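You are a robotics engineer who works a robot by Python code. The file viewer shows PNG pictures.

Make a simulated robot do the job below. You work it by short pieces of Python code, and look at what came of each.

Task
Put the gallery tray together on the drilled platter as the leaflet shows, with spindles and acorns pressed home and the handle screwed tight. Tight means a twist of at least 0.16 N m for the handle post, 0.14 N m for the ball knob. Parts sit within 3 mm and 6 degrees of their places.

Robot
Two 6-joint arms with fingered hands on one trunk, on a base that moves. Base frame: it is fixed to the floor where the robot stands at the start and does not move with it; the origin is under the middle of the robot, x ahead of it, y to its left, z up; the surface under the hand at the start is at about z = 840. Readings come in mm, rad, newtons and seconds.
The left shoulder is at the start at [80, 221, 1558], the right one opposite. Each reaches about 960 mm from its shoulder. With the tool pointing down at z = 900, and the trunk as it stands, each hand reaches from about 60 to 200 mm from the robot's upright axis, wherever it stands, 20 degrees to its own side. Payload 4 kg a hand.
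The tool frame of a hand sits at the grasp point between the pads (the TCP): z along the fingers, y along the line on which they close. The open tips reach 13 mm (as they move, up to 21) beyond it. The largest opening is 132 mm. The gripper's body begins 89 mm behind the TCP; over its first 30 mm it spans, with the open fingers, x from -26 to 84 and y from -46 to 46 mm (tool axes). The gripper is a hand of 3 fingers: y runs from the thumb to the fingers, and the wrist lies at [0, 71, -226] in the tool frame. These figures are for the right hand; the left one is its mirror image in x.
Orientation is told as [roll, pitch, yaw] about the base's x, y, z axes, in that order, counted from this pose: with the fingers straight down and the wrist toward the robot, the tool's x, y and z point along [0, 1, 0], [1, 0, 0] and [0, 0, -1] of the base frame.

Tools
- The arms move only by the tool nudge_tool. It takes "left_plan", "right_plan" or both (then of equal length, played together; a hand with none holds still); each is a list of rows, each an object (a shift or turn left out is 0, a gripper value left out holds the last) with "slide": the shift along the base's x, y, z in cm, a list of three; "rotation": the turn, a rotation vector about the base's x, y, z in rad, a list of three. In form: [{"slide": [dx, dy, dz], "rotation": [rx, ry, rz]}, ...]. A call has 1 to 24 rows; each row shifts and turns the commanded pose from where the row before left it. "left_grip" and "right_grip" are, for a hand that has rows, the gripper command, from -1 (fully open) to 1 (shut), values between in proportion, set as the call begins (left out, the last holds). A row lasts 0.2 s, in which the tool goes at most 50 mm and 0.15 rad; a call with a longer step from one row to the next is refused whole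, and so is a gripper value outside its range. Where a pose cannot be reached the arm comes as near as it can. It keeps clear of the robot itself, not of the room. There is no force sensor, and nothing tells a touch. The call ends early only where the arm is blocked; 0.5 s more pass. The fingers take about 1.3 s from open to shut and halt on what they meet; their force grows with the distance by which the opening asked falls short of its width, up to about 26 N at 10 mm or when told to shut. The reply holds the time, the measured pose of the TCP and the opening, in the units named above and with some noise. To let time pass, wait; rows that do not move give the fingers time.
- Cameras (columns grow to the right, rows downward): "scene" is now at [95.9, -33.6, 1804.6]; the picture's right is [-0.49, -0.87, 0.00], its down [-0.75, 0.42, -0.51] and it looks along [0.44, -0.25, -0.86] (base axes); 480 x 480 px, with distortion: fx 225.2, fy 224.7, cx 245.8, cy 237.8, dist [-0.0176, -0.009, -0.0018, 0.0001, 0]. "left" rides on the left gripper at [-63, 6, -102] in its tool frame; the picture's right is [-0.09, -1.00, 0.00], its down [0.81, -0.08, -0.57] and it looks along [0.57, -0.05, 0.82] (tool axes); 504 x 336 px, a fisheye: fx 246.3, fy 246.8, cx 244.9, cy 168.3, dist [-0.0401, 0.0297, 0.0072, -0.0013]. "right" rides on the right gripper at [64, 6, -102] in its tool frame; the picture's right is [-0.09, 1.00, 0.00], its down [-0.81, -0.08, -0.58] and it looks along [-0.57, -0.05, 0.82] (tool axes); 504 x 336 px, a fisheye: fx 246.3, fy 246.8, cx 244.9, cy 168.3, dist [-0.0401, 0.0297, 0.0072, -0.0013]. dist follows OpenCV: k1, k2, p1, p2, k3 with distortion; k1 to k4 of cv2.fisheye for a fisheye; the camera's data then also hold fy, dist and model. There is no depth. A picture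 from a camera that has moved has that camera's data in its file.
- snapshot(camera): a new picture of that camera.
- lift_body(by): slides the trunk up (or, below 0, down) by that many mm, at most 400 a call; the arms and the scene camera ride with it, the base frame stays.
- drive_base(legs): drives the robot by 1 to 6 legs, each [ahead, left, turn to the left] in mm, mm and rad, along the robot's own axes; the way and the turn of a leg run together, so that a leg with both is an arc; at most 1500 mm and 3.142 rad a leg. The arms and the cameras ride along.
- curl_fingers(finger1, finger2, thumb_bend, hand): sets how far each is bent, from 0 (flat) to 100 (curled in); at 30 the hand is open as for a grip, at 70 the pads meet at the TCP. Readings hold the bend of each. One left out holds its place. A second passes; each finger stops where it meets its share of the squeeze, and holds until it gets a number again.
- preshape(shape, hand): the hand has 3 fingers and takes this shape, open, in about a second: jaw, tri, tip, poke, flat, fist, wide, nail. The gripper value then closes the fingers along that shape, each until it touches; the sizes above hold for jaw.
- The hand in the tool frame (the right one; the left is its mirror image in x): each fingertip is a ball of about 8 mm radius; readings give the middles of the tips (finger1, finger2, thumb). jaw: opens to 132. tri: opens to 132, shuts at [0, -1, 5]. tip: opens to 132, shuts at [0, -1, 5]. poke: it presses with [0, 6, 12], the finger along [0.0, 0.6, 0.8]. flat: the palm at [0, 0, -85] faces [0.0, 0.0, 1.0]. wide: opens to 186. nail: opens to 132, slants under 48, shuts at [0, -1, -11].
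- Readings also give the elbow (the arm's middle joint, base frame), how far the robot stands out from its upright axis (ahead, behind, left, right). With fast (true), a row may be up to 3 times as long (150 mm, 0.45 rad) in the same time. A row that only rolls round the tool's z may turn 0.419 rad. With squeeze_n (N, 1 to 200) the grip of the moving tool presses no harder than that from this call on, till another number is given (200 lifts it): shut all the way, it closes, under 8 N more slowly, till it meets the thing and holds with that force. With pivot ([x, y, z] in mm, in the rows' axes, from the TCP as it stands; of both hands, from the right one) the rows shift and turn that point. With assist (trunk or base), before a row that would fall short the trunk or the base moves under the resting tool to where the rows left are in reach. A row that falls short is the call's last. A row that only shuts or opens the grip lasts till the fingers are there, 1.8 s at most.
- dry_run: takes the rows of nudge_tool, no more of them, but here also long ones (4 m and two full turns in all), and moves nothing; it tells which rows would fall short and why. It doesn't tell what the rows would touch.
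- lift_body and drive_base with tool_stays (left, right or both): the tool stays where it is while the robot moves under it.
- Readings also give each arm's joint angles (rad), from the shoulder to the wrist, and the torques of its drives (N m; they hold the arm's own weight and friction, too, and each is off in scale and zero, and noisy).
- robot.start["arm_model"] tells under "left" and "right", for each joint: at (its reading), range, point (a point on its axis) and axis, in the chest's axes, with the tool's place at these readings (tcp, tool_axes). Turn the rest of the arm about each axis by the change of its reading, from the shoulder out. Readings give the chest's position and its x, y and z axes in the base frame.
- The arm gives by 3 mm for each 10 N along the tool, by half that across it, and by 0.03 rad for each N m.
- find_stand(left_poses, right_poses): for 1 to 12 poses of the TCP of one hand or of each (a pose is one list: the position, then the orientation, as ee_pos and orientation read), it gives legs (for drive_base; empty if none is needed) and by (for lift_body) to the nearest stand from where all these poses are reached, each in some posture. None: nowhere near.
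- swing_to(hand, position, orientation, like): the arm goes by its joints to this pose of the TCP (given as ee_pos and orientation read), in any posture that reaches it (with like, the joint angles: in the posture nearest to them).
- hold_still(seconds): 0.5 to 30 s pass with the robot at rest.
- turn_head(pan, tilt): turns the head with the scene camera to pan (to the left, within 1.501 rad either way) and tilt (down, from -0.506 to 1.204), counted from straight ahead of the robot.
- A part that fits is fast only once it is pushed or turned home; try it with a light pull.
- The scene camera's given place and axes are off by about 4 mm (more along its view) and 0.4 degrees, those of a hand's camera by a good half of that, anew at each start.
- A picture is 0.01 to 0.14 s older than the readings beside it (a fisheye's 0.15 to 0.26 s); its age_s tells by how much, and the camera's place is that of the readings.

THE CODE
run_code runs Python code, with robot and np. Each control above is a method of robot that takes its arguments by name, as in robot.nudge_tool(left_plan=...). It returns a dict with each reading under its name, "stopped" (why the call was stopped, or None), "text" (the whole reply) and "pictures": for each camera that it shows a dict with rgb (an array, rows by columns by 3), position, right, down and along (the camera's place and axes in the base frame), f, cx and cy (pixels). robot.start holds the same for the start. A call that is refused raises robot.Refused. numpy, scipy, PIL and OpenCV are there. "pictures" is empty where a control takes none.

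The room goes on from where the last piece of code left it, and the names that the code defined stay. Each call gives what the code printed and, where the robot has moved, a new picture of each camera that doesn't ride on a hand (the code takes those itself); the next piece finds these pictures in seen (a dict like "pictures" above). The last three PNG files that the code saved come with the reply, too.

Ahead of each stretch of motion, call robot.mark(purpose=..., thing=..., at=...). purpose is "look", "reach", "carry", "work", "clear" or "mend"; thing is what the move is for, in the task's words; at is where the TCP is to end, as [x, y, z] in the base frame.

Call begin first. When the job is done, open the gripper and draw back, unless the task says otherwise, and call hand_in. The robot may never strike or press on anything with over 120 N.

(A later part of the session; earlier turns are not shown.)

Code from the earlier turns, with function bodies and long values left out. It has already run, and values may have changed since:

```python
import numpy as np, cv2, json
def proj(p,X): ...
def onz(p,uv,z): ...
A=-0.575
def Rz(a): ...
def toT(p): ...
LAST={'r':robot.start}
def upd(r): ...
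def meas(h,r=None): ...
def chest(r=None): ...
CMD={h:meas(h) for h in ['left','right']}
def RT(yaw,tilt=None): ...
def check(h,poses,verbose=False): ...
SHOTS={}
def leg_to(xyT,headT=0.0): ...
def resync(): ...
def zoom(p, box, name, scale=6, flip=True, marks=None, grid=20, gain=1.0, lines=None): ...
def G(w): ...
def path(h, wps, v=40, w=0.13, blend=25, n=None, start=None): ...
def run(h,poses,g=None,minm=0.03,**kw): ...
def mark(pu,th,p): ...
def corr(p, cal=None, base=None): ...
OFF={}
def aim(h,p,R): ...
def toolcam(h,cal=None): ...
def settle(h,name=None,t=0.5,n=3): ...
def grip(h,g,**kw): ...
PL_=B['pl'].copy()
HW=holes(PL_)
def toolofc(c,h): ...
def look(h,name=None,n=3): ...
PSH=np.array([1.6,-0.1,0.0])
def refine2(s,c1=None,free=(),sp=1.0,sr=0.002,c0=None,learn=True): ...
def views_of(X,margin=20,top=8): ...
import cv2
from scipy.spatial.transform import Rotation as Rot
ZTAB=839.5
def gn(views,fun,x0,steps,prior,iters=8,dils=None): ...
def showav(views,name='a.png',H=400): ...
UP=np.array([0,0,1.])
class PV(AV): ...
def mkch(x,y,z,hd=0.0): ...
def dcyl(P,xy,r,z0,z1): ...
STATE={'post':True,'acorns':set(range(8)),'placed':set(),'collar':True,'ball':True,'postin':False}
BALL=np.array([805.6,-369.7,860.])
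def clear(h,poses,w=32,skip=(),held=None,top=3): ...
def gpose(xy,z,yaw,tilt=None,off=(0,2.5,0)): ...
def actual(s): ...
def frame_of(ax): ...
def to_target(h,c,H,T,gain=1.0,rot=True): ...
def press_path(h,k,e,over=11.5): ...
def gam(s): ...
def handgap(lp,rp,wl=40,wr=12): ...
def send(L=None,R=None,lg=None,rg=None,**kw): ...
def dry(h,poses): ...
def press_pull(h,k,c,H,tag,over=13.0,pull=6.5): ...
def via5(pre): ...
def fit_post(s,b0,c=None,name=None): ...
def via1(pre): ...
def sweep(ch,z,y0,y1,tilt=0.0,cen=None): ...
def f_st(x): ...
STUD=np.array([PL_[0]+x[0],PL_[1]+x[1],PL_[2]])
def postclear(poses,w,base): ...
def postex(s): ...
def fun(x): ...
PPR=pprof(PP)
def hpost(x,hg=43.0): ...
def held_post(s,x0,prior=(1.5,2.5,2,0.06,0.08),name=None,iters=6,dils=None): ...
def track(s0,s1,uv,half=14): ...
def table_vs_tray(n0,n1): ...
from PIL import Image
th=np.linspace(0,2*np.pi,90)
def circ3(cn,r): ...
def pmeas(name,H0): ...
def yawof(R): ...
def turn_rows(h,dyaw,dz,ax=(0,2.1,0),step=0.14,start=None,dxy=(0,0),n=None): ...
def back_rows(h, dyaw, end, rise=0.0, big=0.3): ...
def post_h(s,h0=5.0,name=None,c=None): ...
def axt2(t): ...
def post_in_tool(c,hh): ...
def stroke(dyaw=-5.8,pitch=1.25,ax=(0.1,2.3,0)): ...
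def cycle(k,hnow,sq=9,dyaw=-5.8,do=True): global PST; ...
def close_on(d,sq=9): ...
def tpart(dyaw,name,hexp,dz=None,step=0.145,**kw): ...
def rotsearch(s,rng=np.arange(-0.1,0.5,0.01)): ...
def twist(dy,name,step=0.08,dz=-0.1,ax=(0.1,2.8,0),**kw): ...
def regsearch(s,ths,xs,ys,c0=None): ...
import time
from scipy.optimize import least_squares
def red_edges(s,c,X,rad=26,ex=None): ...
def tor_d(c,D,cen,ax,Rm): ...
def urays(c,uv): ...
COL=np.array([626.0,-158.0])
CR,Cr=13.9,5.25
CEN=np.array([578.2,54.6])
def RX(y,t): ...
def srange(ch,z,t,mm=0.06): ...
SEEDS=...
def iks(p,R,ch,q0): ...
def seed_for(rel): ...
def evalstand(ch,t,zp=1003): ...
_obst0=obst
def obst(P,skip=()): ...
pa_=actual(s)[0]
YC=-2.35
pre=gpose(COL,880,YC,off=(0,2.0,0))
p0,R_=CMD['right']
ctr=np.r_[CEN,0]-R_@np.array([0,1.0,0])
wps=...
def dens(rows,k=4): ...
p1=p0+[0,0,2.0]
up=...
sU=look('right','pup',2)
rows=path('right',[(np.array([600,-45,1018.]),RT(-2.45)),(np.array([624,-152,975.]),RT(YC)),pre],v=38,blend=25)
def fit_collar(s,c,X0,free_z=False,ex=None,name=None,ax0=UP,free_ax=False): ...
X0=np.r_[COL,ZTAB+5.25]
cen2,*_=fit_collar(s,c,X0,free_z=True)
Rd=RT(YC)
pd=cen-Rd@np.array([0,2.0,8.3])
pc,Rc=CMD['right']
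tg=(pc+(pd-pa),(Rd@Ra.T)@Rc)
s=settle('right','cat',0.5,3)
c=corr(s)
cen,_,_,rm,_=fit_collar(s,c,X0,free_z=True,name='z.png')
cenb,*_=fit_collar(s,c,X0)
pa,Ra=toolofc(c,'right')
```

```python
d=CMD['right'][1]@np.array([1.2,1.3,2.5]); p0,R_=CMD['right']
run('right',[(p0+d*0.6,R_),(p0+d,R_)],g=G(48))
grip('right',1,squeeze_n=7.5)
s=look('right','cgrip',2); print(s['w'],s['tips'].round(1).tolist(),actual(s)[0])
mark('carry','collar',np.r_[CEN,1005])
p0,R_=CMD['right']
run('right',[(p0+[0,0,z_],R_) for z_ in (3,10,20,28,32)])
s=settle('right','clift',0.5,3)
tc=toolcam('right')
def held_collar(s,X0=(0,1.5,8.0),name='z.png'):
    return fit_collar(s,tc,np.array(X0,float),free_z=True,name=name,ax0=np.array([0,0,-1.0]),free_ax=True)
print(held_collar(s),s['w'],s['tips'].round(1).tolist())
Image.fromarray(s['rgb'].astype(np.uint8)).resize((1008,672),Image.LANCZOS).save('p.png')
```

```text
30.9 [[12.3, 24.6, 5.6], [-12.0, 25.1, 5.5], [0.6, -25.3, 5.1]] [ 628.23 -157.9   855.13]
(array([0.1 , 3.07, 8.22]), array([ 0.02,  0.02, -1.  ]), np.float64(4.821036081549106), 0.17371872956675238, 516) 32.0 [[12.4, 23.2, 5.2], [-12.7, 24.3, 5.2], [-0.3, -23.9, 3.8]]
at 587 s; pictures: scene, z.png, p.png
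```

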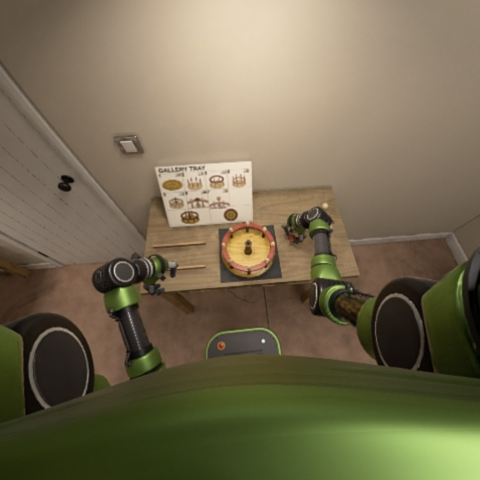

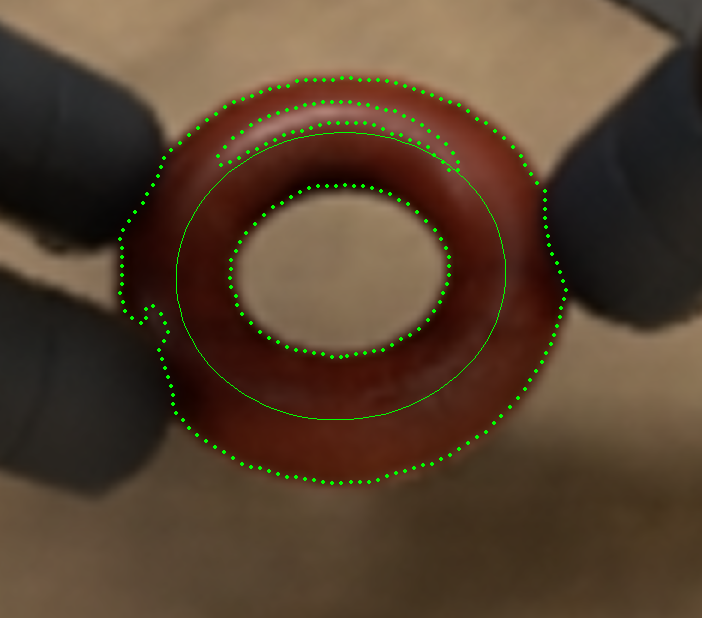

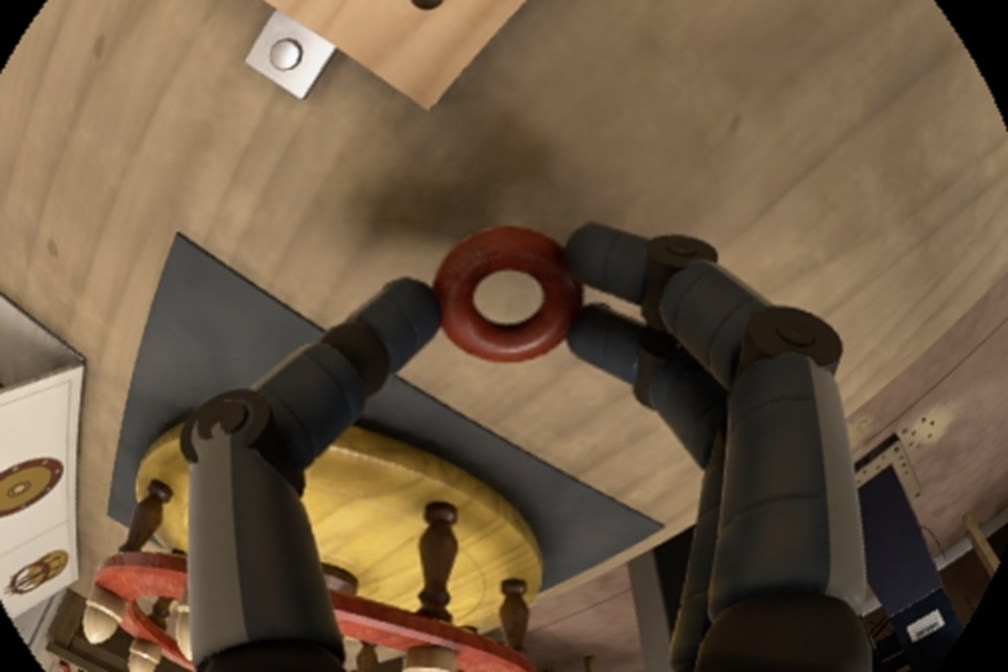

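```python
print('at grip',held_collar(SHOTS['cgrip'],name=None)[0])
HC=dict(base=np.array([0.1,3.07,8.2]),ax=np.array([0,0,-1.0]))
STATE['collar']=False
cU=refine2(sU,learn=False); print(cU['info'])
pa,Ra=toolofc(cU,'right'); pw,Rw=actual(sU); CENW=pw+Rw@Ra.T@(STUD-pa); print('stud in world',CENW,CEN)
CEN=(CEN+CENW[:2])/2
Rd=RT(YC); hovc=aim('right',np.r_[CEN,1001.0]-Rd@HC['base'],Rd)
p0,R_=CMD['right']
rows=path('right',[(np.array([p0[0]-2,p0[1]+4,975]),R_),(np.array([605,-60,hovc[0][2]+6]),hovc[1]),(hovc[0]+[2,-8,4],hovc[1]),hovc],v=32,blend=25)
held=np.array([[0.1+13.9*np.cos(a),3+13.9*np.sin(a),8.2,5.4] for a in np.linspace(0,6.28,12)])
print(len(rows),check('right',rows)[:2],clear('right',[(p+OFF['right'][0],R) for p,R in dens(rows)],32,held=held,top=4))
run('right',rows)
s=settle('right','chov',0.5,3); c=refine2(s,learn=False); print(c['info'])
hc=held_collar(s); print(hc)
print(post_h(s,0.75,'hp4.png',c=c)); pa,Ra=toolofc(c,'right'); print('collar - stud',pa+Ra@hc[0]-STUD,Ra@hc[1])
Image.fromarray(s['rgb'].astype(np.uint8)).resize((1008,672),Image.LANCZOS).save('p.png')
```

```text
at grip [-0.43  2.52  9.83]
(array([ 0.58,  0.25, -1.71]), array([ 1.4, -2.5,  1.6]), 73092, 0.81, array([0.93, 1.06, 0.41]))
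stud in world [577.67  54.78 861.9 ] [578.2  54.6]
13 (np.float64(0.441), np.float64(0.0)) [('postin', 9.5, 46), ('rack', 37.4, 0), ('t6', 45.2, 28), ('t7', 51.8, 29)]
(array([ 0.95,  1.08, -0.21]), array([1.4, 1.3, 0.7]), 56930, 0.82, array([1.02, 1.09, 0.42]))
(array([ 58.79,  -1.89, -94.8 ]), array([ 0.06, -0.19, -0.98]), np.float64(5.288208998414283), 0.020352574584321825, 646)
(array([ 0.04, -0.04,  0.69,  0.  , -0.  ]), 12.18713820939931)
collar - stud [ 47.73 -33.51 244.62] [0.17 0.1  0.98]
at 591 s; pictures: scene, hp4.png, p.png
```

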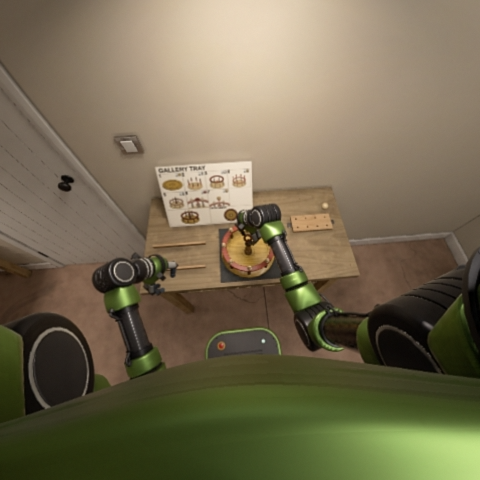

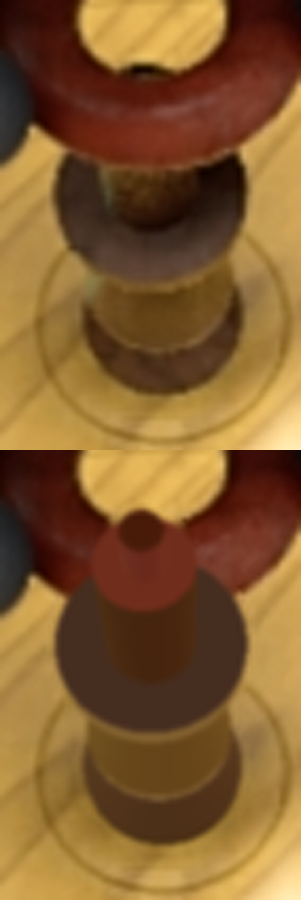

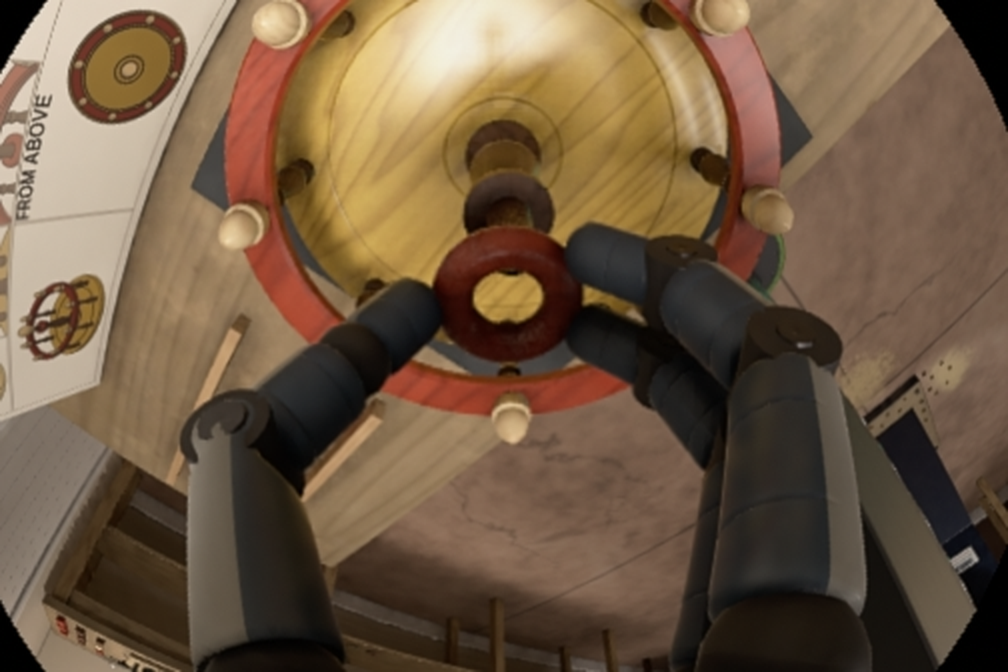

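```python
f=pa+Ra@HC['base']-STUD; print(f,Ra@HC['ax'])
tg=to_target('right',c,HC,STUD+np.array([0,0,124.0]),gain=0.8)
print(tg[0]-CMD['right'][0],Rot.from_matrix(tg[1]@CMD['right'][1].T).as_rotvec())
ring=lambda cen,r_: cen+np.c_[r_*np.cos(th),r_*np.sin(th),0*th]
a_=zoom(SHOTS['clift'],(205,100,305,190),None,scale=6,lines=[proj(tc,ring(HC['base'],CR))],gain=1.5); b_=zoom(s,(205,100,305,190),None,scale=6,lines=[proj(tc,ring(HC['base'],CR)),proj(c,ring(STUD+[0,0,128.7],2.2))],gain=1.5)
o=Image.new('RGB',(1200,540)); o.paste(a_,(0,0)); o.paste(b_,(600,0)); o.save('z.png')
```

```text
[  0.41   1.83 141.71] [0. 0. 1.]
[ -0.34  -1.47 -17.71] [ 0. -0. -0.]
at 591 s; pictures: z.png
```

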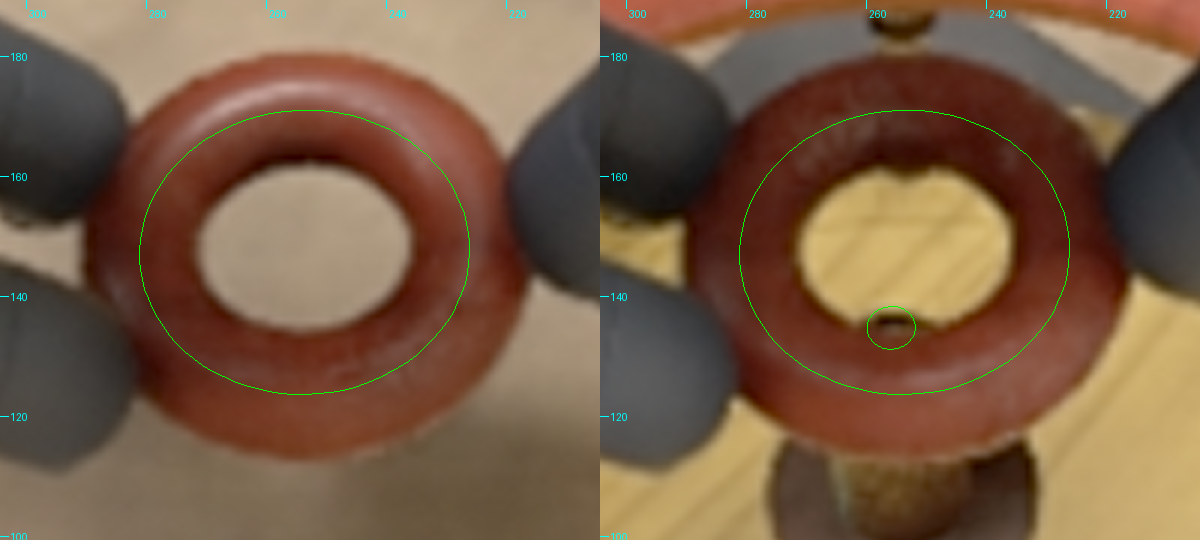

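```python
tg=to_target('right',c,HC,STUD+np.array([0,0,125.5]),gain=0.8)
mark('carry','collar',np.r_[CEN,963])
d=tg[0]-CMD['right'][0]; p0,R_=CMD['right']
run('right',[(p0+d*np.array([a,a,b]),tg[1]) for a,b in ((0.5,0.12),(0.9,0.45),(1,0.85),(1,1))])
s=settle('right','clow',0.5,3); c=refine2(s,learn=False); print(c['info'])
pa,Ra=toolofc(c,'right'); f=pa+Ra@HC['base']-STUD; print(f,Ra@HC['ax'])
zoom(s,(205,80,305,190),'z.png',scale=8,lines=[proj(tc,ring(HC['base'],CR)),proj(c,ring(STUD+[0,0,128.7],2.2)),proj(c,ring(STUD+[0,0,118.9],7.2)),proj(c,ring(STUD+[0,0,88.9],15.7))],gain=1.5)
```

```text
(array([ 0.87, -0.06, -0.48]), array([1.6, 0.9, 2.1]), 54214, 0.82, array([1.08, 1.05, 0.41]))
[ -0.5   -0.04 125.39] [0. 0. 1.]
at 592 s; pictures: scene, z.png
```

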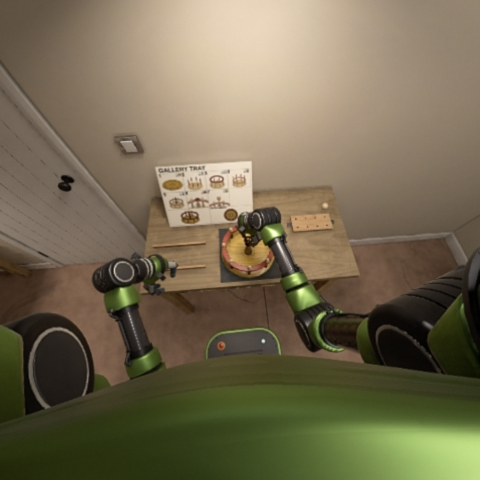

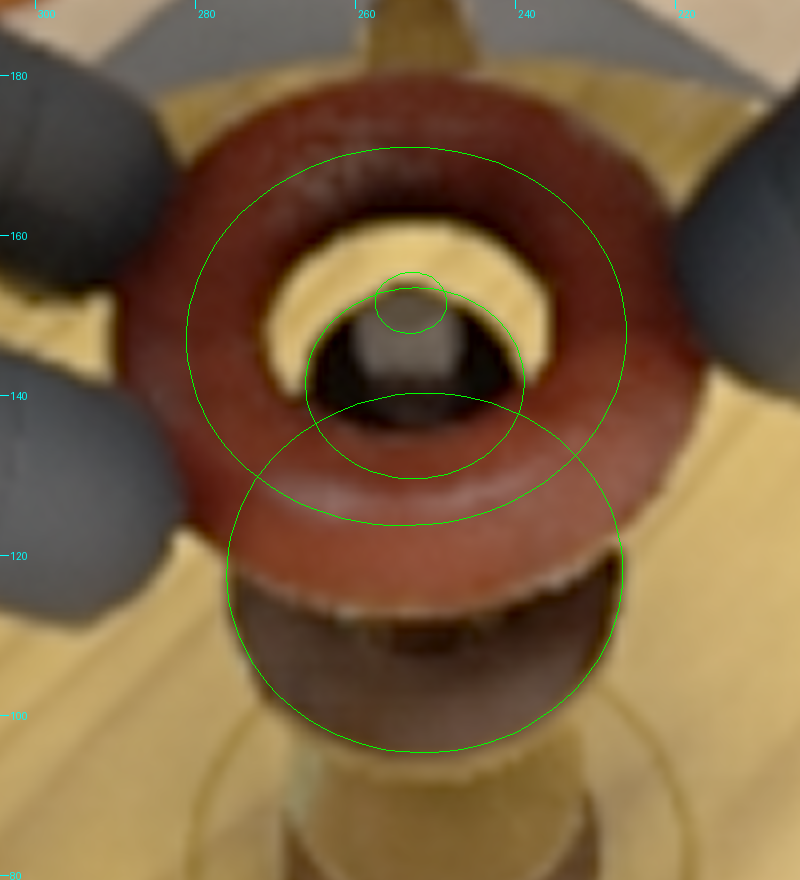

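```python
p0,R_=CMD['right']
tg=(p0+np.array([0.3,0,94.3-125.4]),R_)
run('right',path('right',[tg],v=8))
s=settle('right','cdown',0.5,3); c=refine2(s,learn=False); print(c['info'])
pa,Ra=toolofc(c,'right'); f=pa+Ra@HC['base']-STUD; print(f,Ra@HC['ax'],s['w'])
zoom(s,(205,70,305,210),'z.png',scale=7,lines=[proj(tc,ring(HC['base'],CR)),proj(c,ring(STUD+[0,0,128.7],2.2)),proj(c,ring(STUD+[0,0,118.9],7.2))],gain=1.5)
```

```text
(array([ 0.85,  0.18, -0.63]), array([1. , 0.4, 1.1]), 51291, 0.79, array([0.81, 0.79, 0.34]))
[ 0.01  0.48 95.55] [0. 0. 1.] 32.0
at 595 s; pictures: scene, z.png
```

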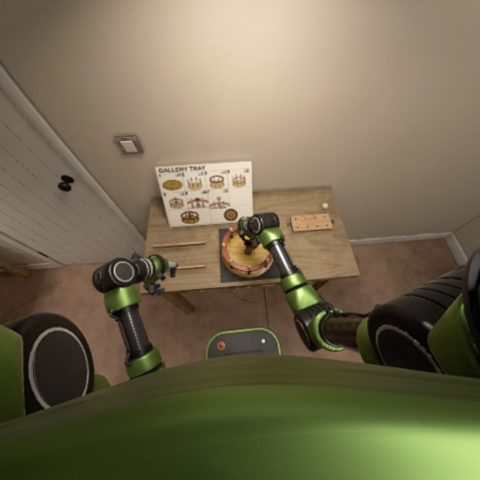

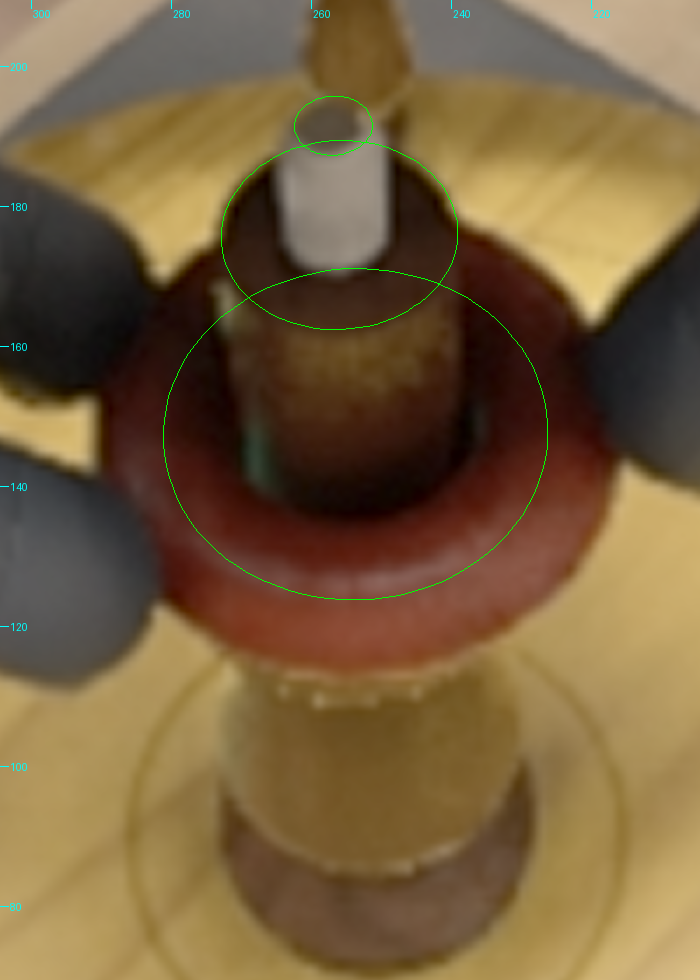

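```python
p0,R_=CMD['right']
run('right',[(p0+[0,0,-1.0],R_),(p0+[0,0,-1.6],R_)])
p0,R_=CMD['right']; top=p0+[0,0,52]
mark('clear','collar',top)
up=[(p0,R_),(p0,R_)]+path('right',[(top,R_)],v=25)
run('right',up,g=G(62),squeeze_n=200)
sU=settle('right','cup',0.5,3)
ST2=np.array([237.,80.]); rT=toT([*LAST['r']['robot x, y, heading'][:2],0])[:2]; DL=np.r_[ST2-rT,0]
YB=-2.95; preb=np.r_[BALL[:2],925.]
hd=LAST['r']['robot x, y, heading'][2]-A; print('heading T',hd,DL)
print(iks(np.r_[BALL[:2],864],RT(YB),mkch(239,80,1585,hd),SEEDS[4]+[0.8,0,0,0,0,0,0]))
tgt=aim('right',preb-DL,RT(YB))
rows=path('right',[(np.array([590,-80,top[2]]),RT(-2.5)),tgt],v=42,blend=45)
print(len(rows),check('right',rows),clear('right',[(p+OFF['right'][0],R) for p,R in dens(rows)],62,top=4))
zoom(sU,(200,50,310,160),'z.png',scale=7,gain=1.4)
```

```text
heading T 0.019999999999999907 [177.73 -33.01   0.  ]
(np.float64(0.7362139388145835), array([ 0.55,  0.4 ,  0.  ,  0.77,  0.68, -0.74,  2.01]))
13 (np.float64(0.451), np.float64(0.0), array([ 0.56,  0.32,  0.  ,  1.08,  0.57, -0.94,  2.16])) [('postin', 28.1, 6), ('t6', 48.5, 13), ('t7', 50.9, 16), ('rack', 56.8, 51)]
at 598 s; pictures: scene, z.png
```

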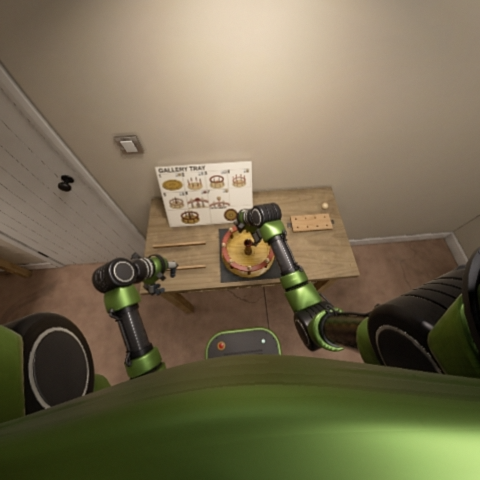

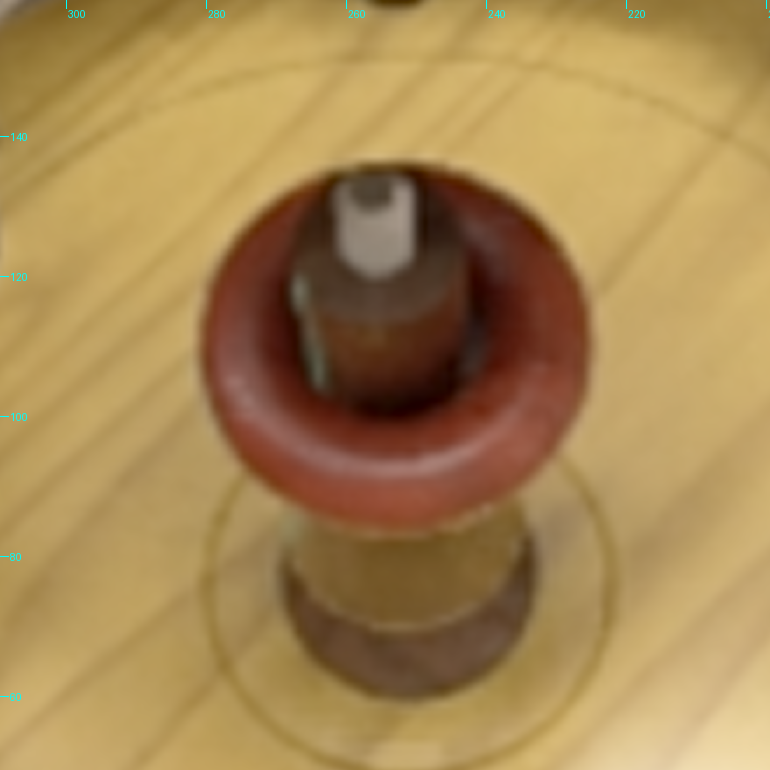

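```python
cU=refine2(sU,learn=False); print(cU['info'])
X0=STUD+[0,0,94.2]; pts=red_edges(sU,cU,X0,rad=22); D=urays(cU,pts); d0=tor_d(cU,D,X0,UP,CR)
uvc=np.array(proj(cU,X0[None])).ravel(); keep=(np.abs(d0-5.25)<1.5)&(np.linalg.norm(pts-uvc,axis=1)>20)
o=least_squares(lambda x:tor_d(cU,D[keep],X0+x,UP,CR)-5.2,[0,0,0],loss='cauchy',f_scale=0.3); print('collar off its place',o.x,keep.sum())
mark('reach','ball knob',np.r_[BALL[:2],864])
run('right',rows)
leg=leg_to(ST2,hd); print(leg)
r=robot.drive_base(legs=[leg]); upd(r); print(r['stopped'],r['text'][:200])
upd(robot.hold_still(seconds=0.5)); resync(); OFF['right']=(np.zeros(3),np.zeros(3))
s=look('right','bpre',4); print(actual(s)[0],chest()[0],meas('left')[0])
Image.fromarray(s['rgb'].astype(np.uint8)).resize((1008,672),Image.LANCZOS).save('p.png')
```

```text
(array([ 0.1 ,  0.57, -0.14]), array([2.3, 1.7, 2.5]), 69332, 0.78, array([0.99, 1.19, 0.48]))
collar off its place [-0.49  1.33 -1.85] 196
[177.03021655016698, -36.55554601649226, 0.0]
None time: 603.8
left_ee_pos: [658.2, -43.4, 1082.6]
left_orientation: [0.001, -0.004, 1.799]
left_grip_width: 40.6
left_shape: jaw
left_bend: [58.0, 58.0, 58.0]
left_fingertips: [[-11.2, 28.0, 5.2], [11.4
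[ 808.32 -369.24  925.23] [ 238.65   81.14 1585.8 ] [ 574.93  321.46 1083.2 ]
at 604 s; pictures: scene, p.png
```

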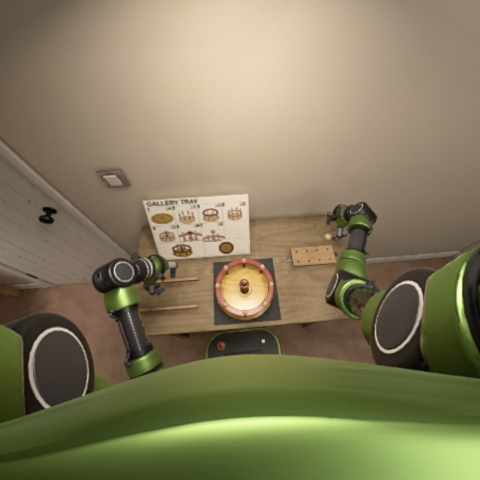

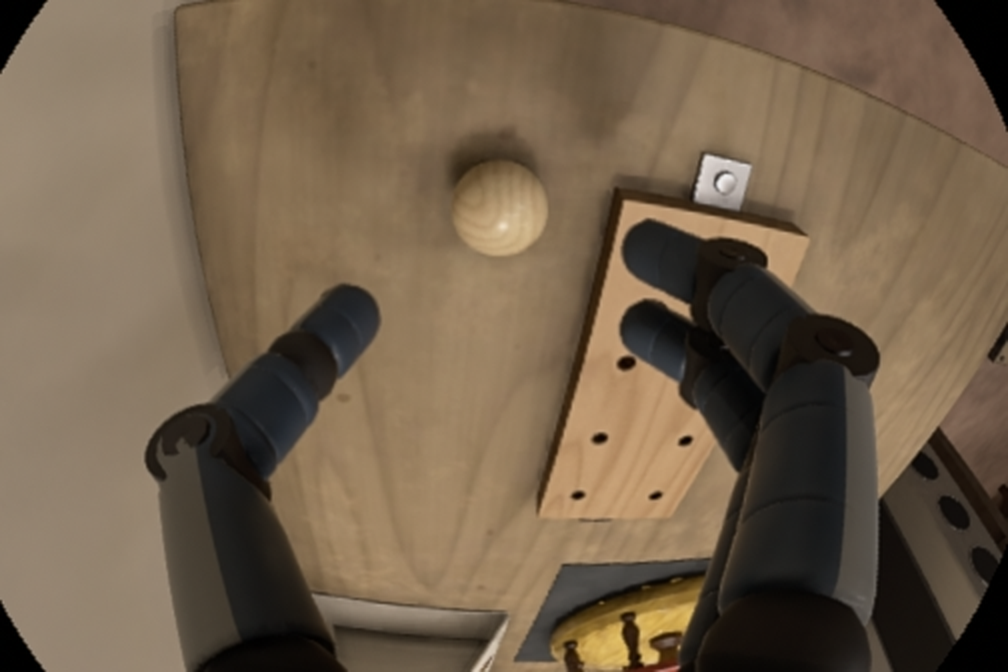

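```python
def sphere_edges(s,c,X,r0,n=120,span=4.0,ex=None):
    im=cv2.GaussianBlur(s.get('rgbf',s['rgb']).astype(np.float32),(0,0),0.4)
    d=X-c['position']; L=np.linalg.norm(d); F=frame_of(d/L); a=np.linspace(0,2*np.pi,n,endpoint=False); rs=r0+np.arange(-span,span+.01,0.2)
    pts=[];st=[]
    for a_ in a:
        e=F[:,0]*np.cos(a_)+F[:,1]*np.sin(a_); Q=c['position']+d+np.outer(rs*L/np.sqrt(L*L-rs**2),e)
        uv=np.array(proj(c,Q)).astype(np.float32); v=cv2.remap(im,uv[None,:,0],uv[None,:,1],cv2.INTER_CUBIC)[0]
        g=np.linalg.norm(np.gradient(v,axis=0),axis=1); i=int(np.argmax(g[2:-2]))+2
        t=0.5*(g[i-1]-g[i+1])/(g[i-1]-2*g[i]+g[i+1]-1e-9); t=np.clip(t,-1,1)
        p=uv[i]+(uv[i+1]-uv[i-1])/2*t
        if ex is not None and ex[int(np.clip(round(p[1]),0,335)),int(np.clip(round(p[0]),0,503))]: continue
        pts.append(p); st.append(g[i])
    return np.array(pts,float),np.array(st)
def sph_d(c,D,X):
    d=X-c['position']; return np.linalg.norm(d-(D@d)[:,None]*D,axis=1)
def fit_ball(s,c,X0,r,fixz=True,ex=None,name=None,span=4.0):
    X=np.array(X0,float)
    for sp in (span,1.8,1.2):
        pts,st=sphere_edges(s,c,X,r,span=sp,ex=ex); D=urays(c,pts); w=np.minimum(st/np.median(st),1)
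        o=least_squares(lambda x:np.r_[(sph_d(c,D,x)-r)*w,(x[2]-X0[2])*(10 if fixz else 0.01)],X,loss='cauchy',f_scale=0.25); X=o.x
    rr=np.median(sph_d(c,D,X))
    if name:
        uv=np.array(proj(c,X[None])).ravel(); h=np.abs(pts-uv).max()+12; zoom(s,(uv[0]-h,uv[1]-h,uv[0]+h,uv[1]+h),name,scale=7,marks=pts,grid=0,gain=1.3)
    return X,rr,float(np.median(np.abs(o.fun))),pts
def blue_ex(s,dil=5):
    im=cv2.GaussianBlur(s.get('rgbf',s['rgb']).astype(np.float32),(0,0),0.7); ex=(im[...,2]>im[...,0]-3)
    return cv2.dilate(ex.astype(np.uint8),np.ones((dil,dil),np.uint8))>0
data=[]
for n in ('bpre','apre3','at3','pre3','grip3','at6','at4','at7','rw0','apre7','pre4','pre6'):
    if n not in SHOTS: continue
    s_=SHOTS[n]; c_=corr(s_); X,rr,rm,pts=fit_ball(s_,c_,BALL,18.0,ex=blue_ex(s_),name='z.png' if n=='bpre' else None)
    X2,*_=fit_ball(s_,c_,X,18.0,fixz=False,ex=blue_ex(s_),span=1.8)
    print(n,X.round(2),round(rr,2),round(rm,2),'free',X2.round(1)); data.append((c_,urays(c_,pts),n))
use=[d_ for d_ in data if d_[2] in ('bpre','apre3','at3','pre3','grip3','at6','at4','at7')]
def f(x): return np.concatenate([(sph_d(c_,D,x[:3]+x[4+3*i:7+3*i])-x[3])/3 for i,(c_,D,n) in enumerate(use)]+[x[4:]*0.15])
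o=least_squares(f,np.r_[BALL,18,np.zeros(3*len(use))],loss='soft_l1',f_scale=0.15); print(o.x[:4],o.x[4:].reshape(-1,3).round(1))
```

```text
bpre [ 808.22 -371.99  860.  ] 17.76 0.2 free [ 806.4 -368.5  849.4]
apre3 [ 808.34 -376.3   851.05] 17.98 0.09 free [ 808.3 -376.3  851.1]
at3 [ 801.22 -366.74  860.  ] 18.16 0.28 free [ 798.4 -365.4  862.7]
pre3 [ 801.34 -367.97  860.  ] 17.99 0.23 free [ 800.4 -367.4  861.1]
grip3 [ 804.89 -367.7   860.  ] 17.75 0.23 free [ 812.6 -374.5  852.8]
at6 [ 807.54 -366.21  860.  ] 17.94 0.31 free [ 809.  -363.7  860.1]
at4 [ 803.68 -371.98  860.  ] 17.96 0.26 free [ 807.9 -373.4  856.9]
at7 [ 801.25 -371.69  860.  ] 17.88 0.2 free [ 809.6 -370.2  853.3]
rw0 [ 805.68 -369.99  860.  ] 17.77 0.22 free [ 814.  -380.8  843.6]
apre7 [ 791.5  -371.16  860.  ] 17.79 0.25 free [ 799.3 -370.5  857. ]
pre4 [ 811.36 -372.32  860.  ] 18.02 0.15 free [ 799.9 -367.5  869.6]
pre6 [ 800.11 -369.78  860.  ] 18.12 0.3 free [ 796.8 -370.   862.4]
[ 795.11 -367.36  867.7    16.75] [[13.4 -8.   1. ]
 [11.8  0.2 -8.1]
 [-2.4  6.6  0.9]
 [-1.6  5.2  1.5]
 [ 2.8  4.2 -1.1]
 [ 0.5 -0.3  0.1]
 [-2.7 -2.1 -0. ]
 [-0.9 -5.  -0.7]]
at 604 s; pictures: z.png
```

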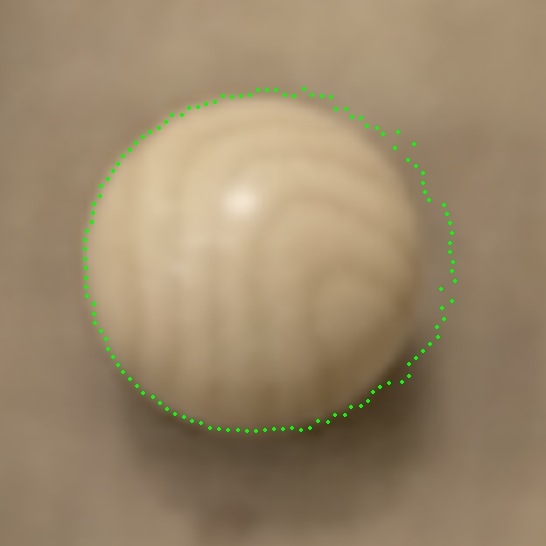

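```python
V=views_of(BALL,margin=15,top=200)
low=[v for v in V if v[3]<30][:12]; print([(n,int(d),int(el),int(az)) for d,n,uv,el,az in low])
ims=[]
for d_,n,uv,el,az in low:
    s_=SHOTS[n]; h=int(246*32/d_); ims.append(zoom(s_,(uv[0]-h,uv[1]-h,uv[0]+h,uv[1]+h),None,scale=8,grid=0,gain=1.2).resize((280,280)))
o=Image.new('RGB',(280*4,280*3))
for i,im in enumerate(ims): o.paste(im,(280*(i%4),280*(i//4)))
o.save('z.png')
```

```text
[('g0', 251, 28, -38), ('g1', 251, 28, -38), ('apre7', 363, 19, 7), ('r2', 490, 28, -65), ('ringdone_l', 616, 12, -66), ('rh0', 626, 17, -66), ('lc0', 928, 15, -68), ('l3', 928, 15, -68), ('l2', 944, 18, -68)]
at 604 s; pictures: z.png
```

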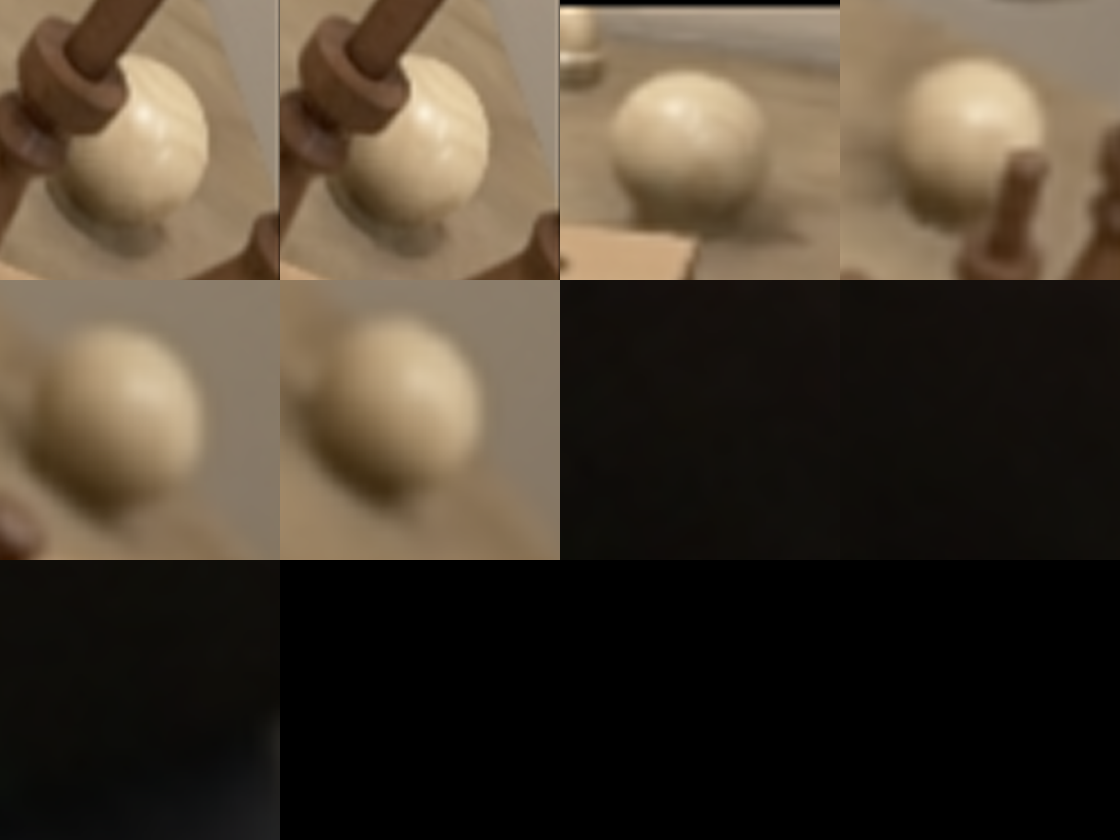

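```python
def ballprof(hc,r,rn,n=9):
    a0=-np.arccos(rn/r); a=np.linspace(a0,np.pi/2,n+1); k=1/np.cos((a[1]-a[0])/2)**0.66
    pr=[(0,0.0),(0,rn)]+[(hc+r*k*np.sin(t),r*k*np.cos(t) if i else rn) for i,t in enumerate(a)]
    pr=np.array(pr); pr[-1,1]=0; pr[2,0]=max(pr[2,0],0.3); return pr
print(PPR[:3],PPR[-2:])
def brown_ex(s):
    im=cv2.GaussianBlur(s.get('rgbf',s['rgb']).astype(np.float32),(0,0),0.7); ex=(im[...,2]>im[...,0]-3)|((im[...,1]<0.70*im[...,0])&(im[...,0]<150))
    return cv2.dilate(cv2.morphologyEx(ex.astype(np.uint8),cv2.MORPH_OPEN,np.ones((3,3),np.uint8)),np.ones((3,3),np.uint8))>0
names=['bpre','apre3','at3','pre3','at6','apre7','rh0']
b0=np.array([805.6,-369.7,ZTAB]); pr0=ballprof(20,17.5,13)
if PPR[0][1]>0: 
    _bp=ballprof; ballprof=lambda *a,**k:_bp(*a,**k)[1:]; pr0=ballprof(20,17.5,13)
views=[PV(SHOTS[n],corr(SHOTS[n]),b0,UP,pr0,SS=2,sig=0.7,ex=brown_ex(SHOTS[n]),pad=10) for n in names]
N=len(views)
def fun(x):
    pr=ballprof(x[2],x[3],x[4]); return [(np.array([x[0],x[1],ZTAB])+x[5+3*i:8+3*i],UP,pr) for i in range(N)]
t0=time.time()
x,sd=gn(views,fun,np.r_[805.6,-369.7,20,17.5,13,np.zeros(3*N)],[0.3]*(5+3*N),[5,5,4,2,2]+[0.5,0.5,0.35]*N,iters=5,dils=[4,3,2,2,1])
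print(x[:5],sd[:5],x[5:].reshape(-1,3).round(1),time.time()-t0); showav(views,'z.png',H=190)
```

```text
[[ 0.    0.01]
 [ 0.   18.63]
 [ 6.67 18.63]] [[128.03   3.  ]
 [128.03   0.01]]
[ 807.11 -370.65   15.85   17.58   13.14] [0.2  0.2  0.09 0.02 0.05] [[-0.1 -0.4  0.2]
 [ 0.5  0.1  0.7]
 [ 0.2 -0.2  1.1]
 [-0.3 -1.   0.7]
 [-0.3 -0.1  0.8]
 [-0.8  1.4  0.6]
 [ 0.7  0.3  1.3]] 11.948952913284302
at 604 s; pictures: z.png
```

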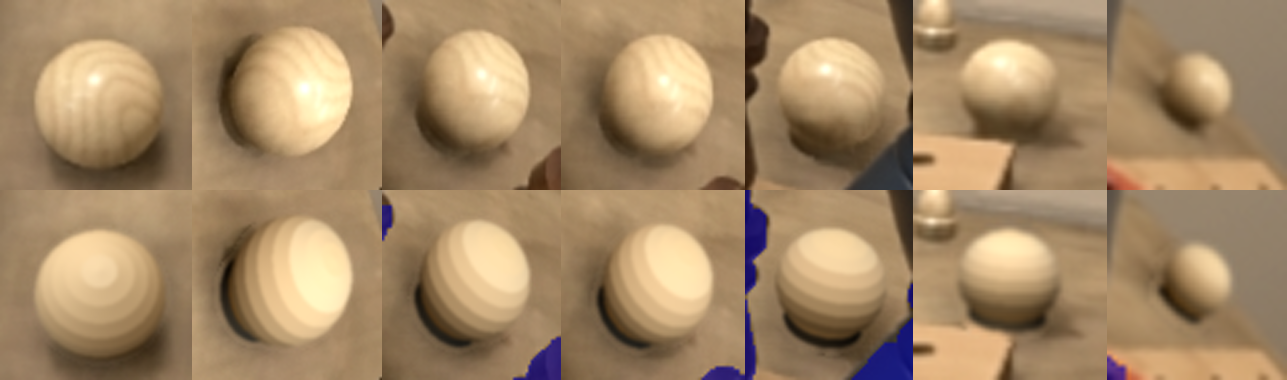

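```python
BH,BR,BN=16.4,17.55,13.1; BPR=ballprof(BH,BR,BN)
def fit_ballpv(s,c,b0,ax=UP,prior=(3,3,0.5),name='z.png',ex=None):
    v=PV(s,c,b0,ax,BPR,SS=2,sig=0.6,ex=blue_ex(s,3) if ex is None else ex,pad=10)
    x,sd=gn([v],lambda x:[(b0+x,ax,BPR)],[0,0,0],[0.25]*3,prior,iters=6,dils=[5,4,3,2,2,1])
    if name: showav([v],name,H=400)
    return b0+x,v
c=corr(s); bb,v=fit_ballpv(s,c,np.array([807,-371,ZTAB])); print(bb,v.rms)
BALL=bb+[0,0,BH]
pa,Ra=toolofc(c,'right'); Rd=RT(YB); pd=BALL-Rd@np.array([0,2.6,4.5])
pc,Rc=CMD['right']; tg=(pc+(pd-pa),(Rd@Ra.T)@Rc); print(pd,tg[0]-pc,Rot.from_matrix(Rd@Ra.T).as_rotvec())
rows=path('right',[(tg[0]+[0,0,30],tg[1]),tg],v=20,blend=12)
print(check('right',rows)[:2],clear('right',[(p+pa-pc,R) for p,R in dens(rows)],47,top=4))
```

```text
[ 807.03 -371.7   840.29] 6.444066409808861
[ 809.58 -371.21  861.19] [  1.56  -2.3  -63.58] [-0.  0. -0.]
(np.float64(0.677), np.float64(0.0)) [('rack', 3.8, 19), ('ball', 4.8, 19), ('wall', 68.9, 15), ('platter', 318.7, 19)]
at 604 s; pictures: z.png
```

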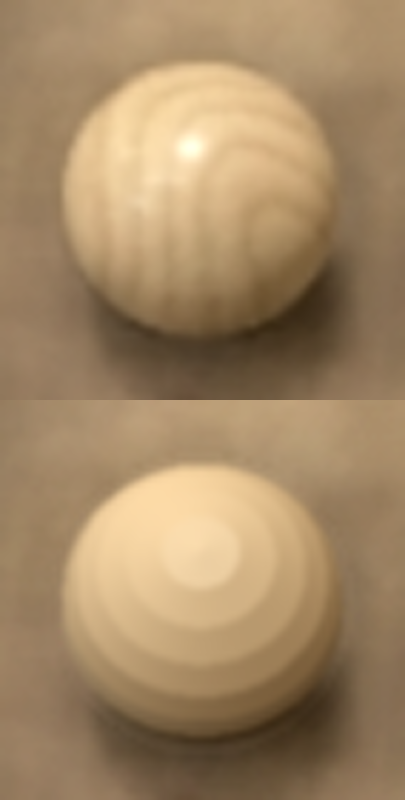

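```python
print(onz(c,np.array([[311.2,100.0],[271.5,258.5],[404,118]]),856.0))
rows=path('right',[(tg[0]+[0,0,30],tg[1]),(tg[0]+[0,0,2.0],tg[1])],v=20,blend=12)
mark('reach','ball knob',pd)
run('right',rows,g=G(45))
s=settle('right','bat',0.5,3); c=corr(s)
bb2,v=fit_ballpv(s,c,bb,prior=(3,3,1.5)); pa,Ra=toolofc(c,'right')
print(bb2,v.rms,'ball centre in tool',Ra.T@(bb2+[0,0,BH]-pa),'up',Ra.T@UP,pa,s['tp'],s['w'])
Image.fromarray(s['rgb'].astype(np.uint8)).resize((1008,672),Image.LANCZOS).save('p.png')
```

```text
[[ 762.2  -379.65  856.  ]
 [ 758.4  -182.94  856.  ]
 [ 674.55 -380.23  856.  ]]
[ 806.38 -371.42  841.24] 10.480163296167905 ball centre in tool [-1.43  3.26  6.3 ] up [-0. -0. -1.] [ 809.85 -372.19  863.94] [ 810.28 -371.95  862.5 ] 44.9
at 606 s; pictures: scene, z.png, p.png
```

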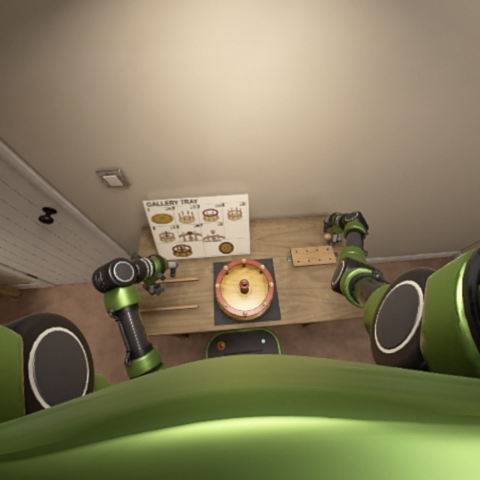

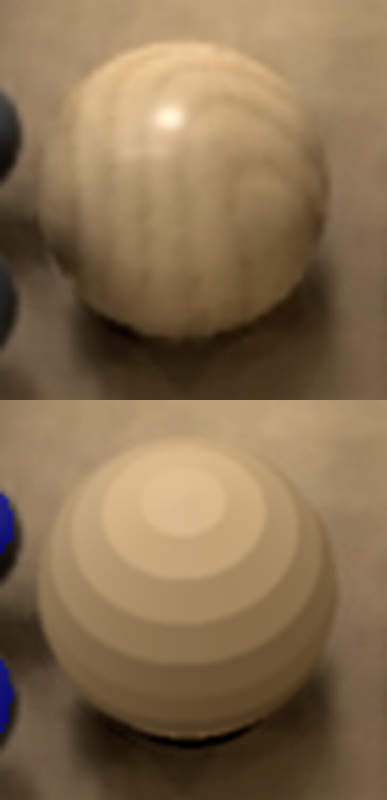

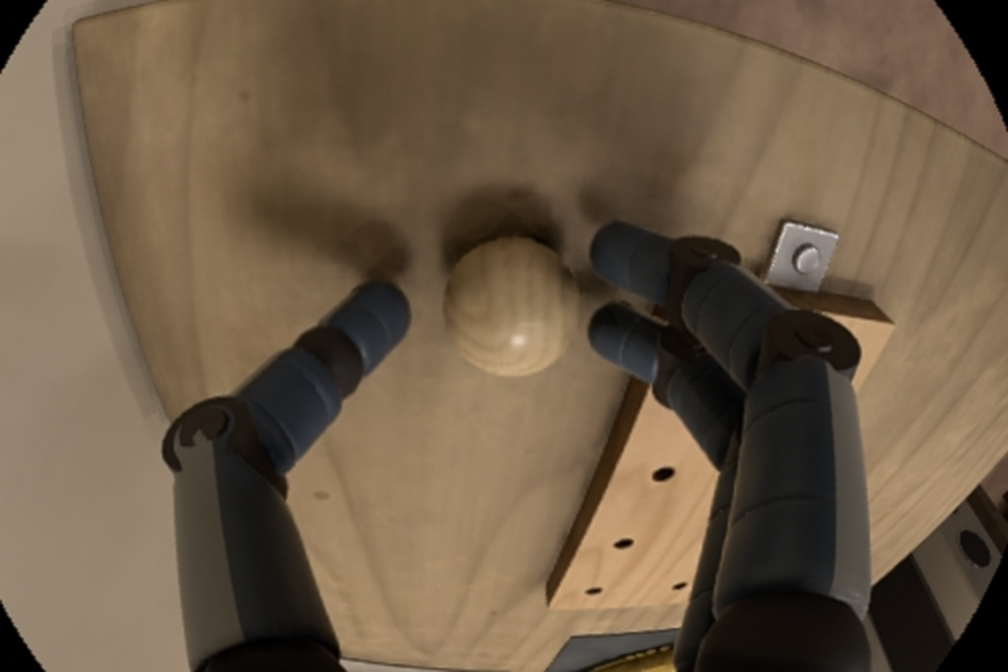

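```python
d=CMD['right'][1]@np.array([-1.6,0.6,2.7]); p0,R_=CMD['right']
run('right',[(p0+d*0.6,R_),(p0+d,R_)])
sb0=look('right','bat2',3)
grip('right',1,squeeze_n=7.5)
sb1=look('right','bgrip',3); print(sb1['w'],sb1['tips'].round(1).tolist(),actual(sb1)[0])
mark('carry','ball knob',np.r_[CEN,1013])
p0,R_=CMD['right']
run('right',path('right',[(p0+[0,0,60],R_)],v=20))
s=settle('right','blift',0.5,4)
def held_ball(s,c0=(0,2.8,4.5),ax=np.array([0,0,-1.0]),prior=(2,2,2),name='z.png'):
    b,v=fit_ballpv(s,tc,np.array(c0,float)-ax*BH,ax,prior,name); return b+ax*BH,float(v.rms)
print(held_ball(sb0,name=None),held_ball(sb1,name=None),held_ball(s),s['w'])
ims=[zoom(q_,(205,100,305,200),None,scale=4,grid=0,gain=1.3) for q_ in (sb0,sb1,s)]
o=Image.new('RGB',(1200,400))
for i,im in enumerate(ims): o.paste(im,(400*i,0))
o.save('p.png')
```

```text
27.1 [[12.5, 21.4, 4.8], [-11.5, 22.0, 5.3], [-0.8, -22.1, 3.8]] [ 810.91 -369.12  861.3 ]
(array([-0.7 ,  3.63,  4.12]), 10.052143139439076) (array([-0.4 ,  2.93,  5.05]), 12.863035278466349) (array([-0.78,  3.05,  4.68]), 13.485331217737501) 26.8
at 610 s; pictures: scene, z.png, p.png
```

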